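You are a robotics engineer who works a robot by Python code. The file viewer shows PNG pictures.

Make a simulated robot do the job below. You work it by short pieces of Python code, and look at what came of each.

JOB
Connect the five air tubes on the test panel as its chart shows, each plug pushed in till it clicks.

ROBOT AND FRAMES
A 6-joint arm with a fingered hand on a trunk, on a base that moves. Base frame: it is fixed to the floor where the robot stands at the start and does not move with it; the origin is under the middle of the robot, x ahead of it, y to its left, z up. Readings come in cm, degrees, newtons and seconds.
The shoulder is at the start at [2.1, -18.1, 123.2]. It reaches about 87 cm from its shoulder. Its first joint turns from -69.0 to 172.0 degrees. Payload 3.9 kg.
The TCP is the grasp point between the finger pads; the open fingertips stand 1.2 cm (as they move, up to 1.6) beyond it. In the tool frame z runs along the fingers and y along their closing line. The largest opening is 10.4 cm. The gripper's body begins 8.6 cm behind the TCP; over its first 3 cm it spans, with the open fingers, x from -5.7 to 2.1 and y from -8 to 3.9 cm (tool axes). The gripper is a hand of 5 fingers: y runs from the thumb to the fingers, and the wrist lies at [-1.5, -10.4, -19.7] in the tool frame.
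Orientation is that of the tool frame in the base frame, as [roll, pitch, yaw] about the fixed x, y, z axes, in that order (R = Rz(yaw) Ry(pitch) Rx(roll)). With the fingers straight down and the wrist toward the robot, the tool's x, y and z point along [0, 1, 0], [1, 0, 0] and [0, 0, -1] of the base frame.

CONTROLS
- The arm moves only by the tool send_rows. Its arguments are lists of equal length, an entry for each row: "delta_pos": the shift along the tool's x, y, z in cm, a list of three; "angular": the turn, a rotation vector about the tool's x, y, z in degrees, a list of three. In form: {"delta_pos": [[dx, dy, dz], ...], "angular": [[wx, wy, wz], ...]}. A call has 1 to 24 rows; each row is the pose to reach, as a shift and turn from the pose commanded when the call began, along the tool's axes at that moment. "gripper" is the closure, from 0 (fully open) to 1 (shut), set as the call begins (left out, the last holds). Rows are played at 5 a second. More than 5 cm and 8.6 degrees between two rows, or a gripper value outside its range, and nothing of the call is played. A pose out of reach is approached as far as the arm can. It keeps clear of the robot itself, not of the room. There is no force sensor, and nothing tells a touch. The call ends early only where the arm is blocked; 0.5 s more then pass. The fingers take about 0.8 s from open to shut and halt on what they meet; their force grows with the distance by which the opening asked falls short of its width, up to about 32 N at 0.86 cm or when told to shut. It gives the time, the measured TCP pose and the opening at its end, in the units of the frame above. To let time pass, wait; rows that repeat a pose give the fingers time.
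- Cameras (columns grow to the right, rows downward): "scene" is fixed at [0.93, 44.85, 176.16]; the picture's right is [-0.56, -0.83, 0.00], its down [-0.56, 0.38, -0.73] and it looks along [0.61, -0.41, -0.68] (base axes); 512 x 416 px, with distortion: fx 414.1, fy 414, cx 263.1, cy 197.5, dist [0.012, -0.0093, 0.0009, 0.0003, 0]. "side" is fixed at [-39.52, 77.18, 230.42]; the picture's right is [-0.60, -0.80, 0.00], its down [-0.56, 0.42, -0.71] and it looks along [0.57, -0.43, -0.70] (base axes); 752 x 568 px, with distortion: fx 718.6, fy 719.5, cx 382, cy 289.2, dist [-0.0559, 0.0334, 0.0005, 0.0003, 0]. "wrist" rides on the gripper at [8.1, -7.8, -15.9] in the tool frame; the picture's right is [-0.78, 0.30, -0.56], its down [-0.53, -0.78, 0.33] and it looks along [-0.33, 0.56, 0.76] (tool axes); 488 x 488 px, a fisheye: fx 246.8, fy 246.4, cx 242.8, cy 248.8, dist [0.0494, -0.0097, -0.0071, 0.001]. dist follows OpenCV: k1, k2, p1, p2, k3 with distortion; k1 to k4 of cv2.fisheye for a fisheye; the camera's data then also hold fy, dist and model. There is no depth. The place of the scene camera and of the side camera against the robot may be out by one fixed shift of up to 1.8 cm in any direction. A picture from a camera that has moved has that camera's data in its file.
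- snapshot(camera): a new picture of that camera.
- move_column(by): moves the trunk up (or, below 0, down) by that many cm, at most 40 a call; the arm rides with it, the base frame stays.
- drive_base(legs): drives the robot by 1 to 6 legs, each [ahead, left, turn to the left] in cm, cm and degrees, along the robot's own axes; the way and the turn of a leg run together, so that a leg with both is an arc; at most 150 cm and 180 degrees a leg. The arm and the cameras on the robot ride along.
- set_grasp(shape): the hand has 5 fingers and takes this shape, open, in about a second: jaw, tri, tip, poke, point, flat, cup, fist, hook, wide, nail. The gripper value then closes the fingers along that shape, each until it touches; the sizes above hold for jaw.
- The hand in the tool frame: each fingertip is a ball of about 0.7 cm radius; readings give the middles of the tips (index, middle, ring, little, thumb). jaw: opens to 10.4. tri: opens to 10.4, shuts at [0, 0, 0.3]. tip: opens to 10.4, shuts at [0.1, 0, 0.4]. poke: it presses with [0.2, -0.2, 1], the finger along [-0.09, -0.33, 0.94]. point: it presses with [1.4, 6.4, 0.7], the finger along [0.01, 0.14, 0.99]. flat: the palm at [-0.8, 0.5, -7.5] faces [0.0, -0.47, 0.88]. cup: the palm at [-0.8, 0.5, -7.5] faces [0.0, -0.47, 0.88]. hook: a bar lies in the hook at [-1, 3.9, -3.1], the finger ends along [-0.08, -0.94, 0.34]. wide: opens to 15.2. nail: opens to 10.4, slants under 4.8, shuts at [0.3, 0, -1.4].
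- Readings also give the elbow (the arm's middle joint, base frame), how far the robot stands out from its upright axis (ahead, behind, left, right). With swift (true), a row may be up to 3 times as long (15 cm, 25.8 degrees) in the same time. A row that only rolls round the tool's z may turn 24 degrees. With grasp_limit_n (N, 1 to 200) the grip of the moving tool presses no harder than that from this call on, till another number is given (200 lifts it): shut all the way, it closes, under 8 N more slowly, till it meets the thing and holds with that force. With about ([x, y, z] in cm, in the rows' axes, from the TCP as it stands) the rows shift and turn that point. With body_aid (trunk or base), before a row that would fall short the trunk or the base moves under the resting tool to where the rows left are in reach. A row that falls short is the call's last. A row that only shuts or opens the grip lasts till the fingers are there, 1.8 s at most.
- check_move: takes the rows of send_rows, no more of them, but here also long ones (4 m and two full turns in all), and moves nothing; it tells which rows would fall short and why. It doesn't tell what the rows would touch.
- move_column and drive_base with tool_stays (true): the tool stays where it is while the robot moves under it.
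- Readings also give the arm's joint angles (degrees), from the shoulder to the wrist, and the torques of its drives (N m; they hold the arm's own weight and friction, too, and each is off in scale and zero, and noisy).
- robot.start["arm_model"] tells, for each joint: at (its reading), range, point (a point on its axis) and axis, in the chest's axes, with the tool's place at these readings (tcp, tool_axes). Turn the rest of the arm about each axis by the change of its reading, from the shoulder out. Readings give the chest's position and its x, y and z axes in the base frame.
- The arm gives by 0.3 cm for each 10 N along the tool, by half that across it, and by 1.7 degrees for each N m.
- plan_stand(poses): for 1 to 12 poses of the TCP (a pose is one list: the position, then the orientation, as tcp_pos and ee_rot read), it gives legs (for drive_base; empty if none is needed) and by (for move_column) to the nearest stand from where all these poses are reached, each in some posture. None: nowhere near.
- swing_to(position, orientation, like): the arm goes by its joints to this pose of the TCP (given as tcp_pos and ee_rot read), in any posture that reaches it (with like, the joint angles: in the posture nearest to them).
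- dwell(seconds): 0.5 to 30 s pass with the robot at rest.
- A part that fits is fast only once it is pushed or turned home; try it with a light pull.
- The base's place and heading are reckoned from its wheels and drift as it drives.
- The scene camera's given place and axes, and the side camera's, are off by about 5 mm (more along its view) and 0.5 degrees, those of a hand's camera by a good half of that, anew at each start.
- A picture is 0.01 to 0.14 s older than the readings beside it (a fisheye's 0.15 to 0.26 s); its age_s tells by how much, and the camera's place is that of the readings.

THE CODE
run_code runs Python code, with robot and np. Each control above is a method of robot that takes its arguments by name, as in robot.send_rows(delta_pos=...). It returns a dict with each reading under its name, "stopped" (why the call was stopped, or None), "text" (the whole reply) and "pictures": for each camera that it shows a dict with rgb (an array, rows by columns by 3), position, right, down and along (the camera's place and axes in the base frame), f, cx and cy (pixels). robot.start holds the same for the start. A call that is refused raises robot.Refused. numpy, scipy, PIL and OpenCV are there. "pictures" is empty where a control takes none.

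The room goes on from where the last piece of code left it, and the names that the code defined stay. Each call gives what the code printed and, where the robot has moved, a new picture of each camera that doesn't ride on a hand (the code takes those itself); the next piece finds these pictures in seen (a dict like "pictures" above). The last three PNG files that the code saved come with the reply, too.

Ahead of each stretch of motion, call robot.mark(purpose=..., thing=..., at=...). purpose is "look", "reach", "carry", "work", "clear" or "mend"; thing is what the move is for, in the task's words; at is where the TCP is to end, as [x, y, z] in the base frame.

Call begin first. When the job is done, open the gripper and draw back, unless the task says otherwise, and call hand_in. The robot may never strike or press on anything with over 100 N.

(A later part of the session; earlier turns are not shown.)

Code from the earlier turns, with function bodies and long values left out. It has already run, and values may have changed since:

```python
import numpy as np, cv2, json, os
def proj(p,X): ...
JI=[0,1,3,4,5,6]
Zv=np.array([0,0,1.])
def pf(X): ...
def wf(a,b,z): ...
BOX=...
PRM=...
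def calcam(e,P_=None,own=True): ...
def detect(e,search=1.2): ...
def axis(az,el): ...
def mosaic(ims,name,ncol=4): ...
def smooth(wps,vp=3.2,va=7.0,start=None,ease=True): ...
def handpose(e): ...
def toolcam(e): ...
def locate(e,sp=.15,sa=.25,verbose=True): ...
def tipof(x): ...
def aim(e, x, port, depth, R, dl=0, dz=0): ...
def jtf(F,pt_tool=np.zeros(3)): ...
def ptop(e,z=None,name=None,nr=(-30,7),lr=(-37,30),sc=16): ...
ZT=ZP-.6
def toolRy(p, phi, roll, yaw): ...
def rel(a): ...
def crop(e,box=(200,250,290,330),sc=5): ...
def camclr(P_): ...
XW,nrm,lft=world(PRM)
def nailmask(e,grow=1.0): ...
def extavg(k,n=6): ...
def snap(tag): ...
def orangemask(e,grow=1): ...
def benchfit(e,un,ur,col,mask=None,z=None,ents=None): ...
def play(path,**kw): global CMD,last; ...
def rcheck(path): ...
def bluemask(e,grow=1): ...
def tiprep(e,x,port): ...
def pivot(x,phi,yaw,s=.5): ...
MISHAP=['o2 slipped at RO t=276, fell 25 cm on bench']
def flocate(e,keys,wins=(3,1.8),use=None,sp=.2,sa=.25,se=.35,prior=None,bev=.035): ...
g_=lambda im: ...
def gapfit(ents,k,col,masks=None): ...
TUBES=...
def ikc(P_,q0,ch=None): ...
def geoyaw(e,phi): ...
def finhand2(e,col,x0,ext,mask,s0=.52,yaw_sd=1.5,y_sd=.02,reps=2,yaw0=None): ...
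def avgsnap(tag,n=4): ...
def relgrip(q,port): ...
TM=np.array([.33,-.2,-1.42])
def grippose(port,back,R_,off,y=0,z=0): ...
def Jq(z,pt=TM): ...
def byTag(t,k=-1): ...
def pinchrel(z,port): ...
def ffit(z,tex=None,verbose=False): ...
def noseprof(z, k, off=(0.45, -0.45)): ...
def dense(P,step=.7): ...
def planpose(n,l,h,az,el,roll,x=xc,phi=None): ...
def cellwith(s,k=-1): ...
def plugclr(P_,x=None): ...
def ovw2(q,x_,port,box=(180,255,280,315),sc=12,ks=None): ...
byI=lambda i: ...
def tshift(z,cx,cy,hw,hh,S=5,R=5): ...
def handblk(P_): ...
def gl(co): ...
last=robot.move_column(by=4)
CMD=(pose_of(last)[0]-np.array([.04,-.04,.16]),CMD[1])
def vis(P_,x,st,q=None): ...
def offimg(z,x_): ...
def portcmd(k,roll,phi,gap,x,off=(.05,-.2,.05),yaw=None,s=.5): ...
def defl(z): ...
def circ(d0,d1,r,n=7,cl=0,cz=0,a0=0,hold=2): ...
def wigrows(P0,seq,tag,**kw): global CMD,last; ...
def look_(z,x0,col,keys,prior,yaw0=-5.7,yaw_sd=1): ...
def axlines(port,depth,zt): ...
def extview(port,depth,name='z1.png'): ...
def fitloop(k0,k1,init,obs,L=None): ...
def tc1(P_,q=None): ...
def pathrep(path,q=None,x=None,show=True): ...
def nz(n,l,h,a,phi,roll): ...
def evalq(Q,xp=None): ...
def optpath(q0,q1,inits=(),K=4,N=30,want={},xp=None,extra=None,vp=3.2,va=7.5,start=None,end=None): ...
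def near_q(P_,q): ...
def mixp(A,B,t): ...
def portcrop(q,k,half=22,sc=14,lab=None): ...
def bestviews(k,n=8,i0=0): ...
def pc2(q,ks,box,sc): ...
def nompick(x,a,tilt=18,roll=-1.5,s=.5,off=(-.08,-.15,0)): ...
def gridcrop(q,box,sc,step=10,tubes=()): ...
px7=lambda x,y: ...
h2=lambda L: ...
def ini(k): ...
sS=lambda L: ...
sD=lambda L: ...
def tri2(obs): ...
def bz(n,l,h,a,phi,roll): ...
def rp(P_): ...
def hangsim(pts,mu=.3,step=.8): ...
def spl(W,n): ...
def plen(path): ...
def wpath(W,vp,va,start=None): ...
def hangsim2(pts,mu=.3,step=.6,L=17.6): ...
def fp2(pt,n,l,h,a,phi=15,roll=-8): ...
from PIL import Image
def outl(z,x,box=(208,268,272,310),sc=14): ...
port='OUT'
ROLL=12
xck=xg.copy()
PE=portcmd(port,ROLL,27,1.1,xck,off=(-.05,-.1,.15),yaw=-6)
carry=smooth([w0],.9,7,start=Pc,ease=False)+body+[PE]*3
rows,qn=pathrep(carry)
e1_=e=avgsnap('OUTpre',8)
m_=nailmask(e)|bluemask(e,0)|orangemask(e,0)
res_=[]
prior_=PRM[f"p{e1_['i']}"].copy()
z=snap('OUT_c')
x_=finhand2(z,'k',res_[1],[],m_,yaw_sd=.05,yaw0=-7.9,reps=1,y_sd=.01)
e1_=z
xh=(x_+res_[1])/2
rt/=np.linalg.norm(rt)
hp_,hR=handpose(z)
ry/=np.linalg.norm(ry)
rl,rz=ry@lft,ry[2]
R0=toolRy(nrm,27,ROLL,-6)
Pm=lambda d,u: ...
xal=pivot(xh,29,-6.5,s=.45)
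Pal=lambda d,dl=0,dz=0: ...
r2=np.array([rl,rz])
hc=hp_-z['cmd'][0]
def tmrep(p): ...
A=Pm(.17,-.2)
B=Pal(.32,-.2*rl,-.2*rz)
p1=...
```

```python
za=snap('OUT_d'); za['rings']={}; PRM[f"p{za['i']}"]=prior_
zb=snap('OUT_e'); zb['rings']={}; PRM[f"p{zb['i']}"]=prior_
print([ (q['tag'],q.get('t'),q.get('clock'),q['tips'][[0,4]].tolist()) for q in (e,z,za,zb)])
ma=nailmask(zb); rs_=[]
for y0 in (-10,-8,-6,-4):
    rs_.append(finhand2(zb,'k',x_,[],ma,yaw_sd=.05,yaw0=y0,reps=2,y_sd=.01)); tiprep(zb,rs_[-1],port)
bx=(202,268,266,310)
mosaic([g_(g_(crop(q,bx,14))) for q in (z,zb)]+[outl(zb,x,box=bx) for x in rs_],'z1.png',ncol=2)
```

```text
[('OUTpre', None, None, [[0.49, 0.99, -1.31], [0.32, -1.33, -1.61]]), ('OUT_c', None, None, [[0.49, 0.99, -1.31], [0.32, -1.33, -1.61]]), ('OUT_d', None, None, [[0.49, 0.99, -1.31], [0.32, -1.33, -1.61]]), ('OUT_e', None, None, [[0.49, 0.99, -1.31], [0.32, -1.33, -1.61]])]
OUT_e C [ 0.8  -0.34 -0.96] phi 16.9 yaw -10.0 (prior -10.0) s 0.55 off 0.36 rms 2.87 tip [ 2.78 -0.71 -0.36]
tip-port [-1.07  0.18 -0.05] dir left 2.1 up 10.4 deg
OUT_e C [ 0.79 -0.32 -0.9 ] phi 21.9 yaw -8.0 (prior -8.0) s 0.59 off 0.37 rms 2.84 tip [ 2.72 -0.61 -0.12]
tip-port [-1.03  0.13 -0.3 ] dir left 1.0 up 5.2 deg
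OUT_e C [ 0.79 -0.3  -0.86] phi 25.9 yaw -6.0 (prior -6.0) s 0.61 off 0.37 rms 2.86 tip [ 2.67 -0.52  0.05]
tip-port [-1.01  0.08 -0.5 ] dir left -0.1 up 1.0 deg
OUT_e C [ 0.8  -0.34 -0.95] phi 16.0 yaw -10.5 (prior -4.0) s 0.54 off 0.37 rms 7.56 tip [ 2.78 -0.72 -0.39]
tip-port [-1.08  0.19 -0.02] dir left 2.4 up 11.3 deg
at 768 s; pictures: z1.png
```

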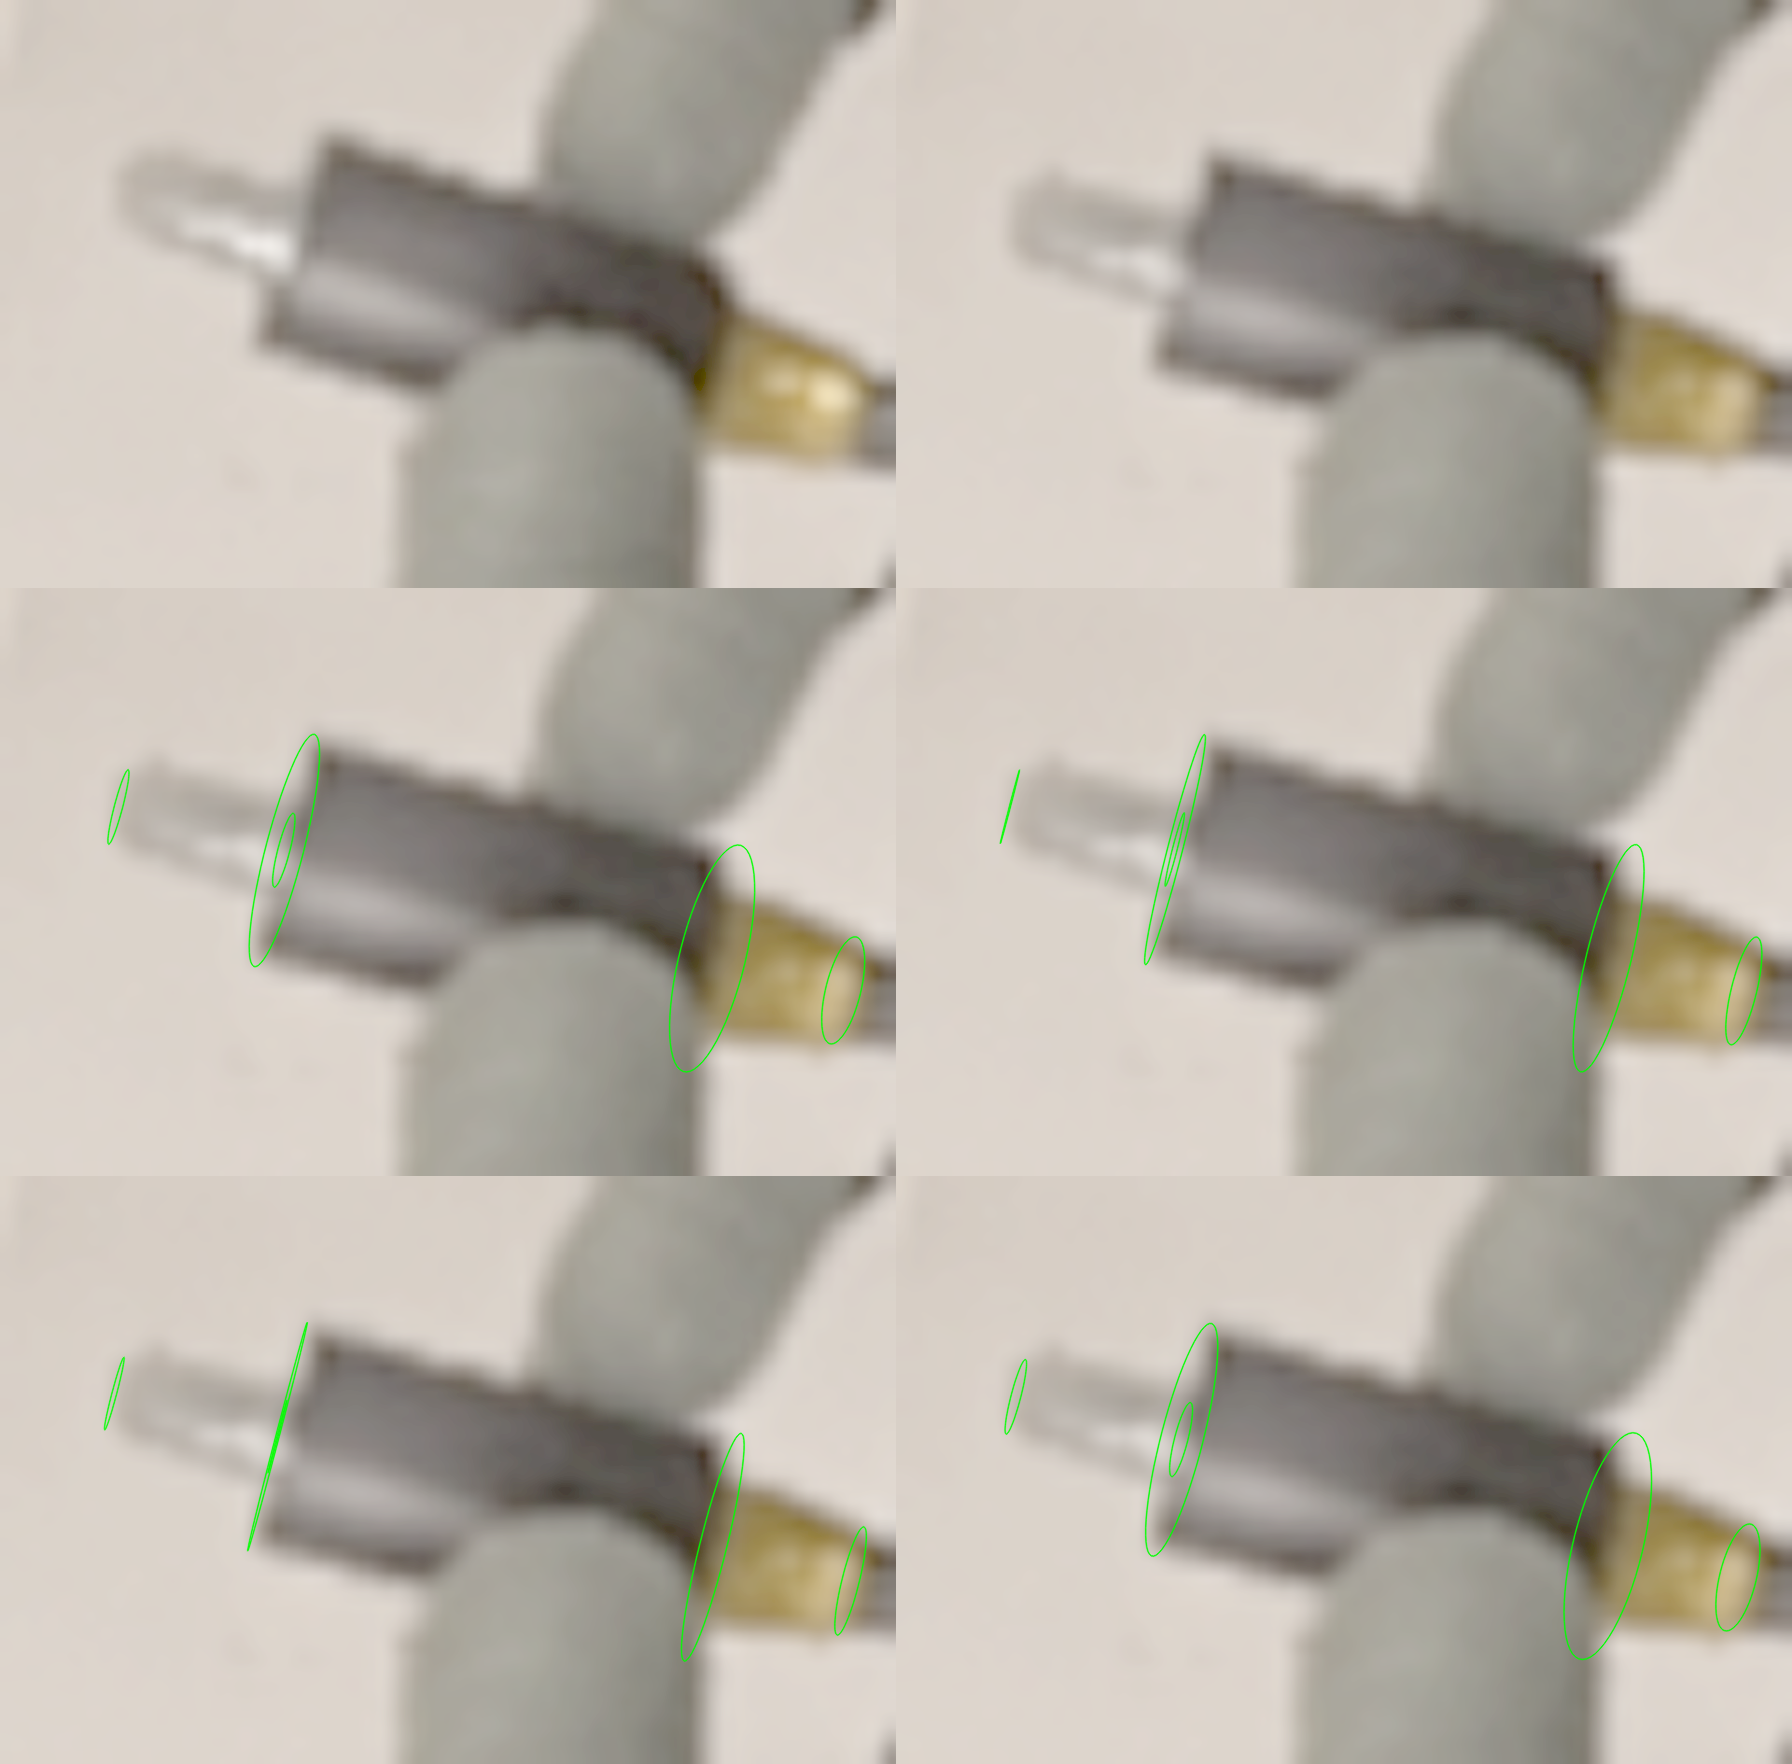

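```python
xg0=(rs_[1]*3+rs_[2])/4
robot.mark(purpose='work',thing='black plug into port REGULATOR OUT till it clicks',at=list(map(float,Pal(.9)[0])))
z=snap('OUT_f'); z['rings']={}; PRM[f"p{z['i']}"]=prior_
x_=finhand2(z,'k',xg0,[],ma,yaw_sd=.05,yaw0=-7.5,reps=1,y_sd=.01); e1_=z
xh=pivot(x_,x_[3]+min(3,max(1,(x_[3]-23)*.5+1)),-7.5,s=.58); rt=(tipof(xh)-toolcam(z)['position']); rt/=np.linalg.norm(rt); xh[:3]+=.17*rt
R0=toolRy(nrm,30,ROLL,-7); Pm=lambda d,u:aim(e1_,xh,port,d,R0,dl=u*rl,dz=u*rz)
p1=[Pm(-.6,0),Pm(-.2,.07),Pm(.05,.07),Pm(.17,.05),Pm(.25,-.03),Pm(.3,-.1),Pm(.32,-.12),Pm(.32,-.12)]
assert 17<x_[3]<38 and z['off']<.7
TQ0=z['tq'].copy(); p0=pf(z['tcp']); FE=[]
play(p1); z=snap('OUT_t1'); z['rings']={}; FE.append(z); print([tmrep(p) for p in p1[2::2]]); print((z['tq']-TQ0)[JI].round(2),jtf(-nrm).round(2),z['tips'][[0,4]])
x_=look_(z,xh,'k',['reg','valve','nest'],prior_,yaw0=-7,yaw_sd=1)
Image.fromarray(np.vstack([ovw2(z,x_,port,box=(195,262,275,312),sc=14),g_(g_(crop(z,(195,262,275,312),14)))])).save('z1.png')
```

```text
OUT_f C [ 0.79 -0.31 -0.89] phi 22.9 yaw -7.5 (prior -7.5) s 0.59 off 0.37 rms 3.00 tip [ 2.71 -0.59 -0.08]
t 770.1 stop None tcp [62.   34.   96.29] err(n,l,z) [-0.21 -0.02 -0.05] rot err [-0.13 -0.16  0.2 ] gap 0.64 tips [0.32, 1.04, -1.29] [0.29, -1.32, -1.56]
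   q [35.3, 6.5, 0.0, 62.0, -30.3, -89.9, 130.4] tq [17.13, 3.7, 0.77, 7.3, -1.6, 0.36, 0.2]
['n -2.74 along -0.09 across -0.07', 'n -2.54 along -0.19 across -0.07', 'n -2.47 along -0.28 across -0.07']
[ 1.18  0.81  0.59 -0.29  0.32  0.07] [-0.35 -0.17 -0.13  0.04 -0.19 -0.02] [[ 0.32  1.04 -1.29]
 [ 0.29 -1.32 -1.56]]
flocate n 90 corr [-0.05  0.05  0.06 -0.16  0.09  0.01] hand-cmd [-0.3  -0.02  0.02] sd [0.03 0.03 0.03]
OUT_t1 C [ 0.6  -0.26 -0.82] phi 25.2 yaw -6.8 (prior -7.0) s 0.54 off 0.42 rms 3.41 tip [ 2.49 -0.51  0.07]
tip-port [0.07 0.13 0.18] dir left -0.9 up 4.7 deg
at 770 s; pictures: scene, side, z1.png
```

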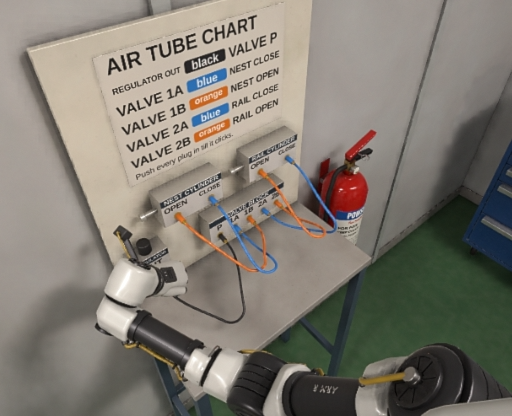

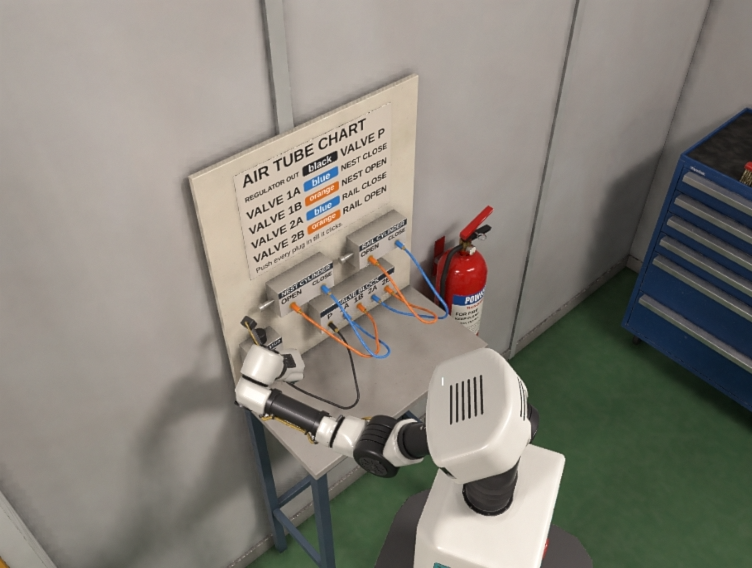

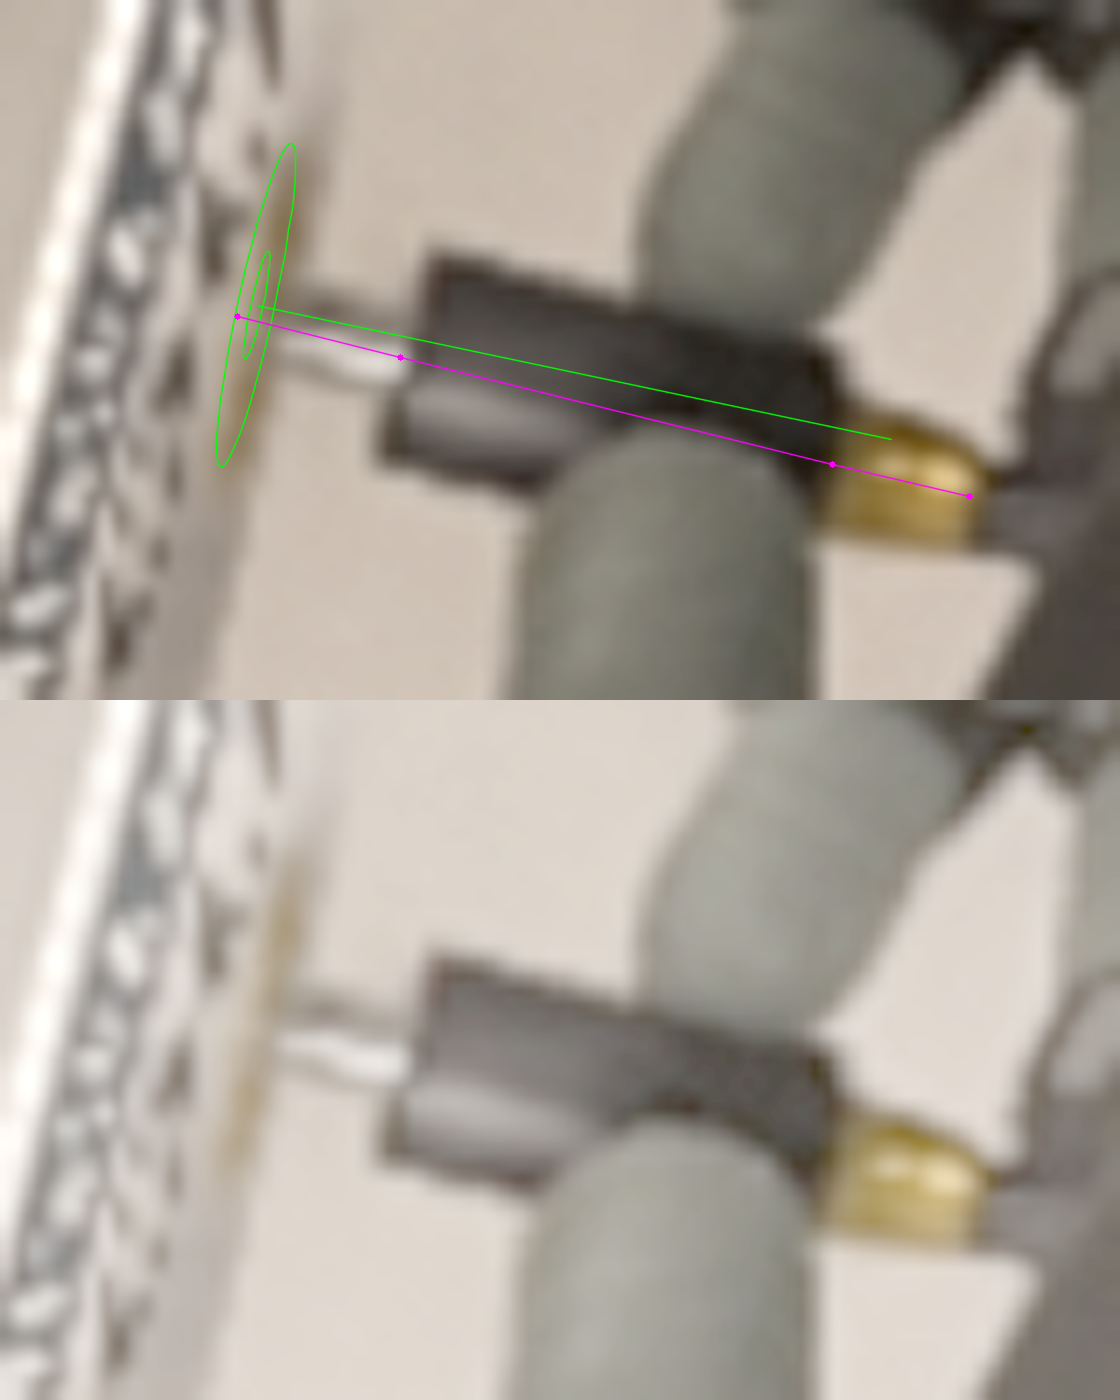

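```python
P0=(CMD[0]-.32*nrm,CMD[1]); cl,cz=-.05,.32
wigrows(P0,[(.38,-.02,.15)]+circ(.48,.88,.13,cl=cl,cz=cz,a0=200),'OUT_w1',gripper=1,grasp_limit_n=16); z=FE[-1]
x_=look_(z,x_,'k',['reg','valve','nest'],prior_,yaw0=-6,yaw_sd=1)
hp_,hR=handpose(z); t=pf(hp_+hR@TM)-pf(XW[port]); print('TM n %.2f along %.2f across %.2f'%(t[0],t[1:]@r2,np.cross(r2,t[1:])))
Image.fromarray(np.vstack([ovw2(z,x_,port,box=(195,262,275,312),sc=14),g_(g_(crop(z,(195,262,275,312),14)))])).save('z1.png')
```

```text
OUT_w1 cmd [ 0.88 -0.05  0.32] tcp moved [ 2.07 -0.06  0.93] F -0.2 [ 0.67 -0.32  0.17 -0.01 -0.04 -0.04] [ 0.41  0.33 -1.52] [ 0.18 -0.81 -1.5 ] None
flocate n 81 corr [-0.16  0.07  0.08 -0.12  0.07 -0.02] hand-cmd [-0.18 -0.05  0.05] sd [0.03 0.04 0.04]
OUT_w1 C [ 0.52 -0.34 -1.29] phi 20.1 yaw -6.3 (prior -6.0) s 0.29 off 0.13 rms 3.91 tip [ 2.48 -0.57 -0.58]
tip-port [0.42 0.02 1.09] dir left -2.5 up 9.6 deg
TM n -1.89 along -0.71 across -0.18
at 773 s; pictures: scene, side, z1.png
```

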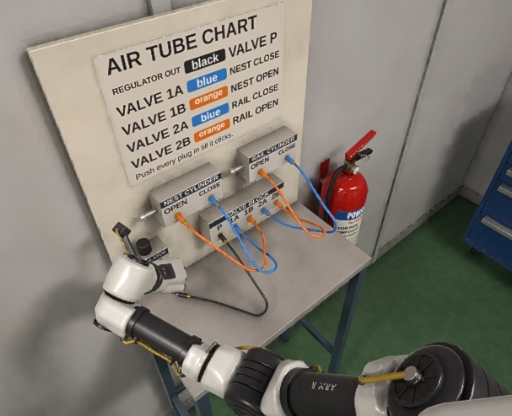

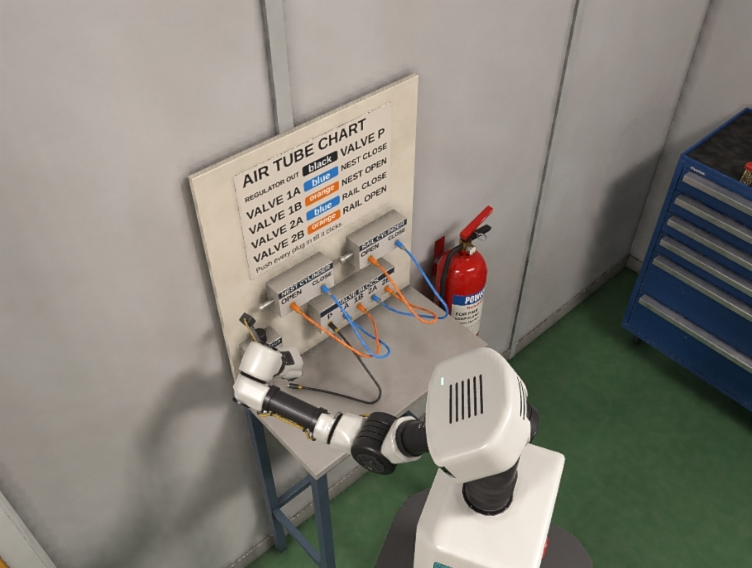

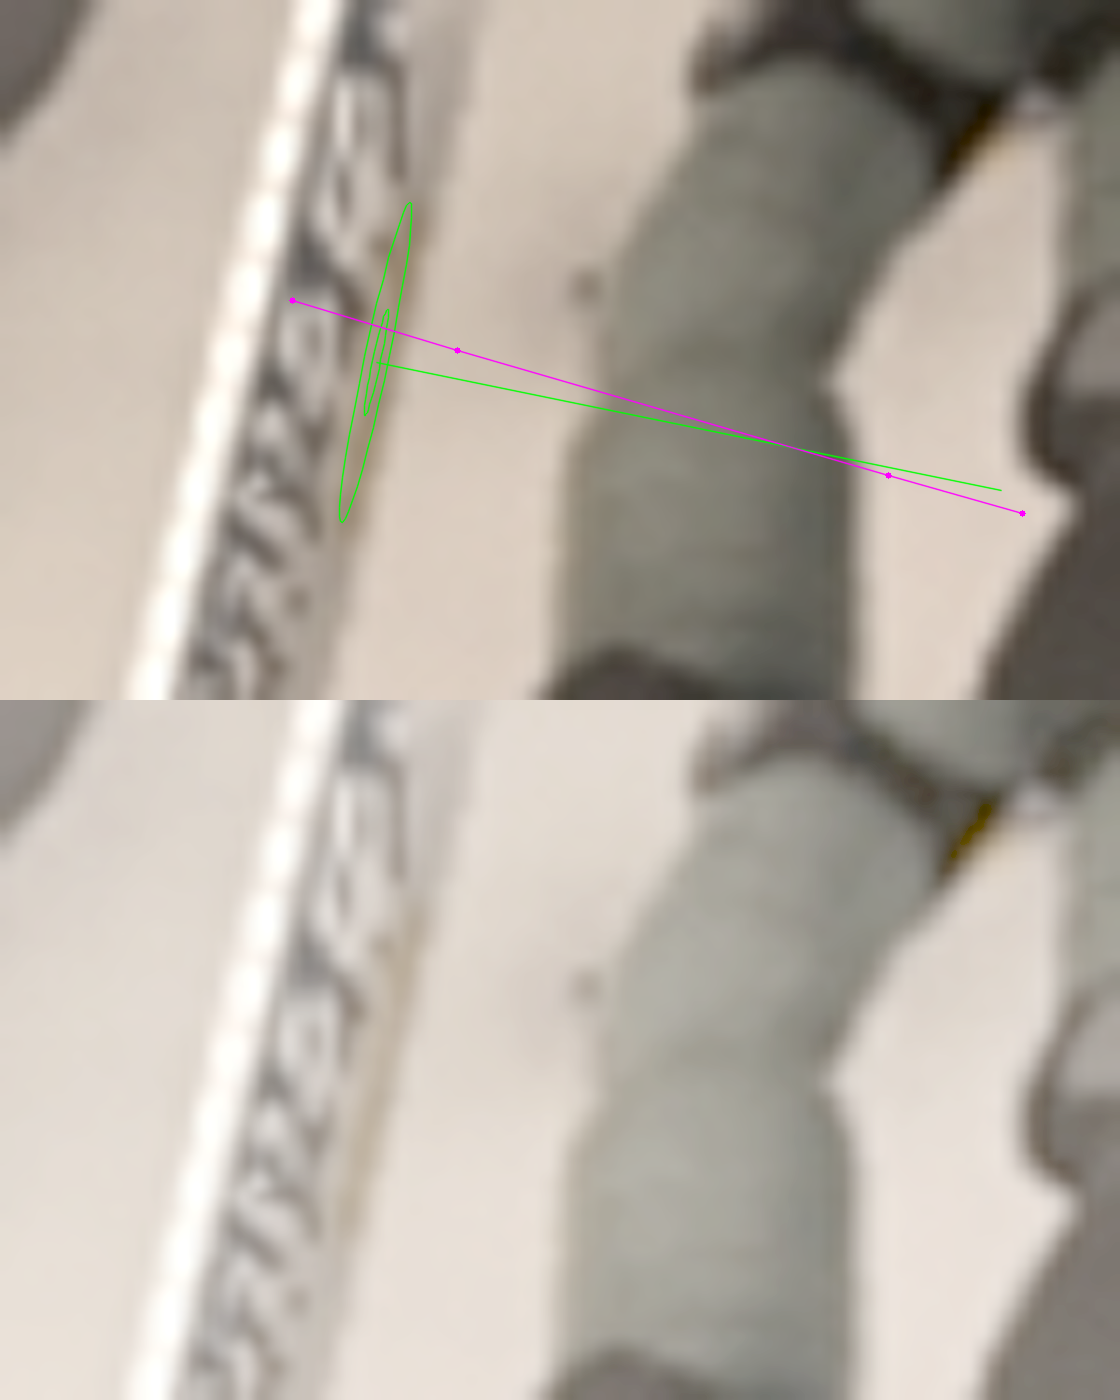

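```python
MISHAP.append('last black plug slipped out of the pinch at OUT, fell 11 cm onto the bench') if isinstance(MISHAP,list) else None
e=avgsnap('OUT_fell',4); e['rings']={}; flocate(e,['reg','valve','nest'],prior=prior_,sp=.3); EX=[extavg(k,8) for k in 'SD']
Image.fromarray(e['rgb']).resize((976,976),Image.LANCZOS).save('w.png')
Image.fromarray(np.hstack([ptop(q,nr=(-28,6),lr=(-10,28),sc=24,z=ZT+.5) for q in EX])).save('z1.png')
Image.fromarray(np.hstack([gridcrop(EX[0],(160,220,290,330),7,10),gridcrop(EX[1],(270,310,400,420),7,10)])).save('z2.png')
```

```text
flocate n 82 corr [-0.16  0.03  0.02 -0.15  0.06 -0.02] hand-cmd [-0.17 -0.1   0.  ] sd [0.03 0.04 0.04]
at 773 s; pictures: w.png, z1.png, z2.png
```

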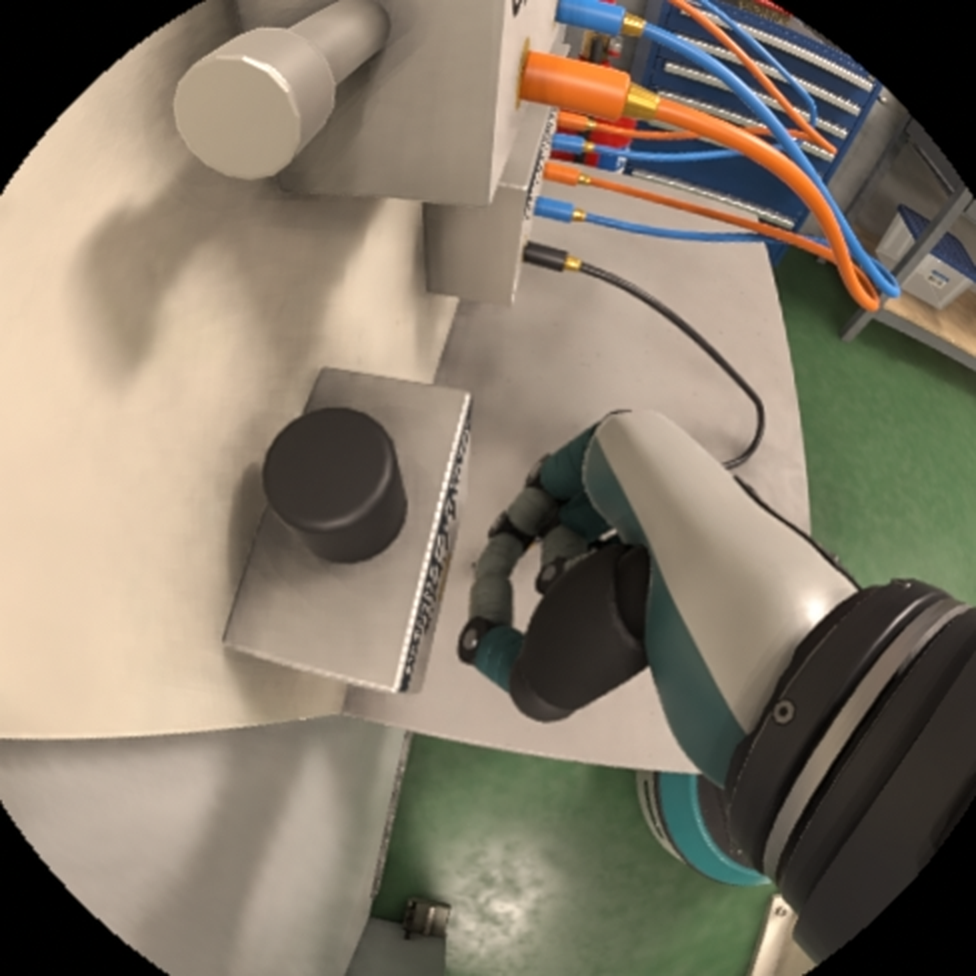

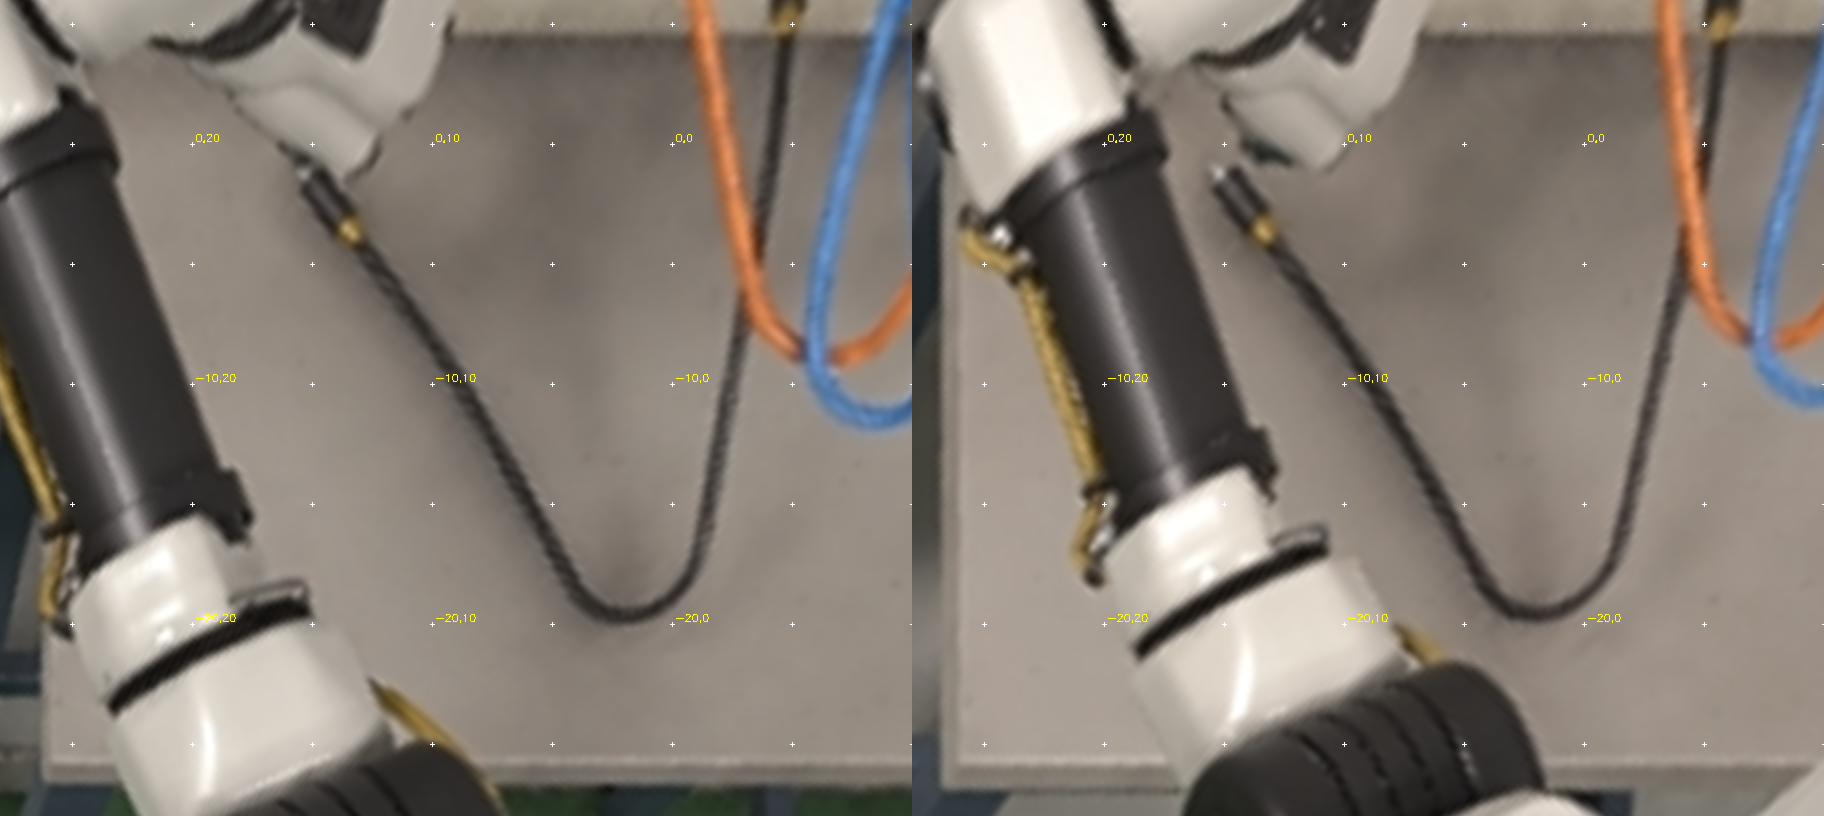

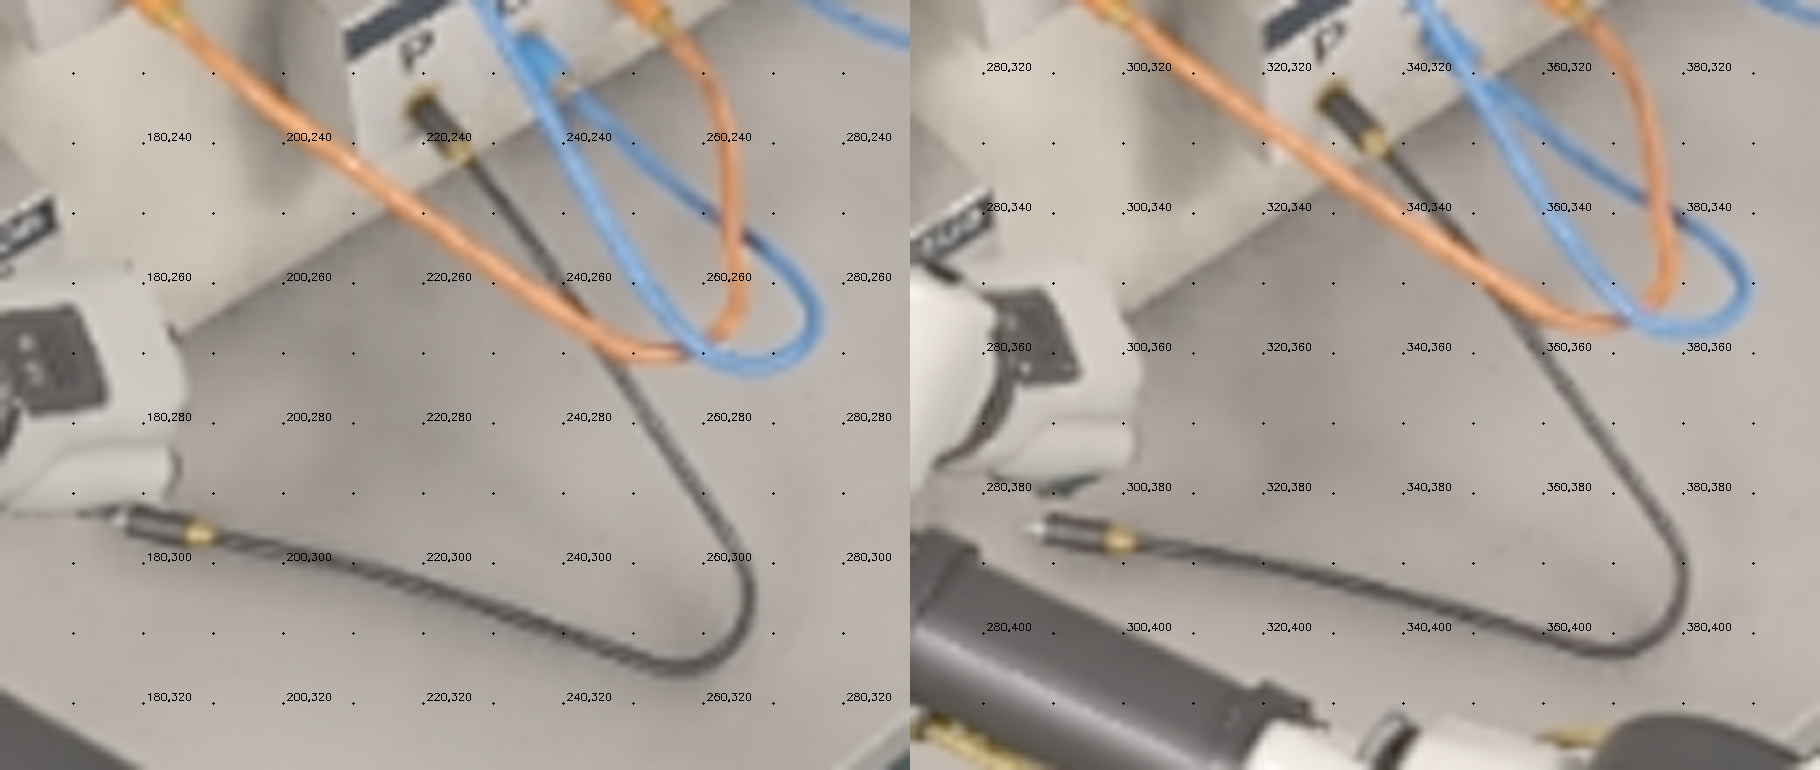

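```python
print({k:(np.array(v)-[0,0,ZT]).round(1).tolist() for k,v in BOX.items() if not k.startswith('plug')})
TUBES['k']=np.array([np.interp(np.linspace(0,4,40),range(5),c) for c in np.array([[-3.2,0,11.3],[-8,0,10],[-13,.1,7],[-18,.4,3],[-19.8,2,.6]]).T]).T+[0,0,ZT]
xb_=np.r_[wf(-2.3,14.35,ZT+.55),rel(38.5),0]; ab=axis(xb_[3],0)
for tl in (18,22,25,28):
    Pk=nompick(xb_,35,tilt=tl); Ppre=(Pk[0]+2.1*Zv-1.8*ab,Pk[1]); qk,er=ikc(Pk,last['joint angles']); o,_,_=evalq(qk[None])
    print(tl,qk.round(0),round(er,2),{k:round(float(v[0]),1) for k,v in o.items()},handblk(Pk),camclr(Pk),tc1(Pk,qk))
Pk=nompick(xb_,35,tilt=25); Ppre=(Pk[0]+2.1*Zv-1.8*ab,Pk[1]); qpre,er=ikc(Ppre,last['joint angles'])
w1=(CMD[0]-1.6*nrm-.3*Zv,CMD[1]); q0,_=ikc(w1,last['joint angles'])
body=optpath(q0,qpre,inits=[[]],end=Ppre,start=w1,vp=2.6,va=7)
path=smooth([w1],1.0,7,ease=False)+body+[Ppre]*3
rows,qn=pathrep(path)
```

```text
{'table': [[-25.4, -32.4, -6.1], [4.6, 26.0, 0.0]], 'panel': [[4.6, -32.5, -86.1], [20.0, 26.0, 65.9]], 'wall': [[8.0, -300.0, -86.1], [30.0, 300.0, 213.9]], 'valve': [[0.0, -22.1, 9.4], [5.0, 2.9, 17.5]], 'reg': [[0.0, 14.9, 9.4], [5.0, 22.7, 17.5]], 'knob': [[0.5, 17.0, 4.1], [4.5, 21.0, 20.6]], 'nest': [[0.0, -2.1, 23.3], [5.0, 13.8, 31.4]], 'rail': [[0.0, -26.0, 23.3], [5.0, -10.1, 31.4]], 'rod1': [[1.7, 13.0, 25.6], [3.2, 18.0, 27.6]], 'rod2': [[1.7, -11.0, 25.6], [3.2, -6.0, 27.6]], 'ext': [[-12.0, -54.0, -46.1], [8.0, -38.0, 13.9]]}
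18 [ 24.  13.   0.  56. -26. -58.  94.] 0.0 {'tubeH': 8.1, 'tubeA': 5.8, 'blk': 3.4, 'cam': 3.1, 'bench': -0.2, 'arm': 8.6, 'smin': 8.1, 'marg': 36.3, 'self': 12.6, 'body': 6.5} (3.4, 'reg') ('reg', np.float64(3.09)) (5.8, 'o2', 'arm10')
22 [ 22.  14.   0.  58. -26. -55.  97.] 0.0 {'tubeH': 7.9, 'tubeA': 5.6, 'blk': 3.8, 'cam': 4.0, 'bench': -0.2, 'arm': 8.0, 'smin': 8.0, 'marg': 36.7, 'self': 12.8, 'body': 6.0} (3.8, 'reg') ('reg', np.float64(4.03)) (5.6, 'o2', 'arm10')
25 [ 20.  14.   0.  59. -26. -53.  99.] 0.0 {'tubeH': 7.9, 'tubeA': 5.5, 'blk': 4.1, 'cam': 4.7, 'bench': -0.2, 'arm': 7.5, 'smin': 7.7, 'marg': 37.1, 'self': 13.0, 'body': 5.7} (4.1, 'reg') ('reg', np.float64(4.75)) (5.5, 'o2', 'arm10')
28 [ 19.  14.   0.  60. -26. -50. 102.] 0.0 {'tubeH': 7.8, 'tubeA': 5.4, 'blk': 4.4, 'cam': 5.5, 'bench': -0.2, 'arm': 6.9, 'smin': 7.4, 'marg': 37.4, 'self': 13.2, 'body': 5.5} (4.4, 'panel') ('reg', np.float64(5.47)) (5.4, 'o2', 'arm10')
cost 1.5 {'tubeH': 5.7, 'tubeA': 4.6, 'blk': 1.9, 'cam': 5.1, 'bench': 1.9, 'arm': 9.7, 'smin': 8.6, 'marg': 24.1, 'self': 12.8, 'body': 5.1}
q_end [ 16.  16.  69. -23. -58.  97.] err 0.00 armclr 9.7 handclr 1.1 smin 8.6 maxstep 5 margin 24
[-2.4 18.8 11.8] [-6.  14.1 11.3] smin 9.0 (7.5, 'o2', 5) (1.1, 'reg') cam 5.0 self 15
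[-3.2 18.8 11.7] [-6.  14.1 11.3] smin 9.4 (7.6, 'o2', 5) (1.9, 'reg') cam 5.3 self 15
[-3.2 18.6 11.4] [-4.6 14.1 10.9] smin 9.4 (7.6, 'o2', 5) (2.0, 'reg') cam 5.3 self 15
[-3.2 18.1 10.6] [-0.6 14.1  9.6] smin 9.5 (7.5, 'o2', 5) (2.3, 'reg') cam 5.2 self 15
[-3.3 17.4  9.4] [ 5.1 14.   7.8] smin 9.7 (7.4, 'o2', 5) (2.8, 'reg') cam 5.4 self 15
[-3.4 16.7  8.2] [11.  13.7  6. ] smin 9.7 (7.5, 'o2', 5) (3.2, 'reg') cam 5.7 self 14
[-3.5 15.9  7.1] [16.8 13.2  4.2] smin 9.7 (7.3, 'o2', 3) (3.7, 'reg') cam 5.5 self 14
[-3.6 15.2  5.9] [22.6 12.6  2.5] smin 9.5 (7.0, 'o2', 3) (4.5, 'reg') cam 5.1 self 14
[-3.7 14.5  4.8] [28.3 11.8  0.8] smin 9.3 (6.5, 'o2', 'arm10') (4.7, 'reg') cam 5.2 self 13
[-3.8 13.8  3.7] [34.  10.9 -0.8] smin 9.0 (5.5, 'o2', 'arm10') (4.9, 'reg') cam 5.9 self 13
[-3.9 13.3  2.9] [37.9 10.1 -1.8] smin 8.7 (4.8, 'o2', 'arm10') (5.2, 'reg') cam 6.3 self 13
[-3.9 13.1  2.6] [39.3  9.9 -2.2] smin 8.6 (4.6, 'o2', 'arm10') (5.3, 'reg') cam 6.4 self 13
[-3.9 13.1  2.6] [39.3  9.9 -2.2] smin 8.6 (4.6, 'o2', 'arm10') (5.3, 'reg') cam 6.4 self 13
[-3.9 13.1  2.6] [39.3  9.9 -2.2] smin 8.6 (4.6, 'o2', 'arm10') (5.3, 'reg') cam 6.4 self 13
[-3.9 13.1  2.6] [39.3  9.9 -2.2] smin 8.6 (4.6, 'o2', 'arm10') (5.3, 'reg') cam 6.4 self 13
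at 773 s; pictures: none, as the robot has not moved
```

```python
assert rows[:,9].min()>3 and 'every row' in rcheck(path)
robot.mark(purpose='mend',thing='black plug that slipped onto the bench: pick it up again',at=list(map(float,Pk[0])))
play(path,gripper=.755,grasp_limit_n=200)
e=avgsnap('k3pre',3); detect(e); locate(e,sp=.25); flocate(e,['reg','valve'],prior=PRM[f"p{e['i']}"],sp=.25)
un,ur=proj(calcam(e),[xb_[:3]+1.2*ab,xb_[:3]-1.2*ab]); print(un,ur)
xo,ims=benchfit(e,un,ur,'k',nailmask(e)); ePre=e
Image.fromarray(e['rgb']).resize((976,976),Image.LANCZOS).save('w.png'); Image.fromarray(np.hstack([cv2.resize(ims[0],(616,616)),portcrop(e,'P')])).save('z1.png')
```

```text
check: every row is in reach | fingertips at the last pose, as now bent (base frame): [[61.0, 27.7, 88.7], [58.2, 26.1, 92.2], [56.7, 25.3, 92.1], [55.8, 24.3, 92.0], [60.1, 28.3, 88.7]]
t 775.7 stop None tcp [60.96 28.04 87.35] err(n,l,z) [-0.06 -0.03  0.07] rot err [-0.02  0.1  -0.26] gap 2.55 tips [0.16, 1.98, -1.31] [0.23, -2.05, -1.45]
   q [15.5, 15.6, 0.0, 70.1, -23.0, -58.8, 96.6] tq [12.26, 5.53, 0.6, 6.86, -1.3, 0.25, 0.15]
locate ['OUT'] res px 0.0 corr [-0.1  -0.07 -0.1  -0.01  0.03 -0.01] hand-cmd(n,l,z) [-0.18 -0.09 -0.04] [-0.03  0.13 -0.27]
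flocate n 80 corr [-0.02 -0.02 -0.15 -0.31  0.15 -0.13] hand-cmd [-0.16 -0.15 -0.06] sd [0.03 0.02 0.03]
[200.48 285.37] [228.75 294.15]
plug n,l,h [-2.36 14.13  0.52] dir 33.5 el -6.3
at 776 s; pictures: scene, side, w.png, z1.png
```

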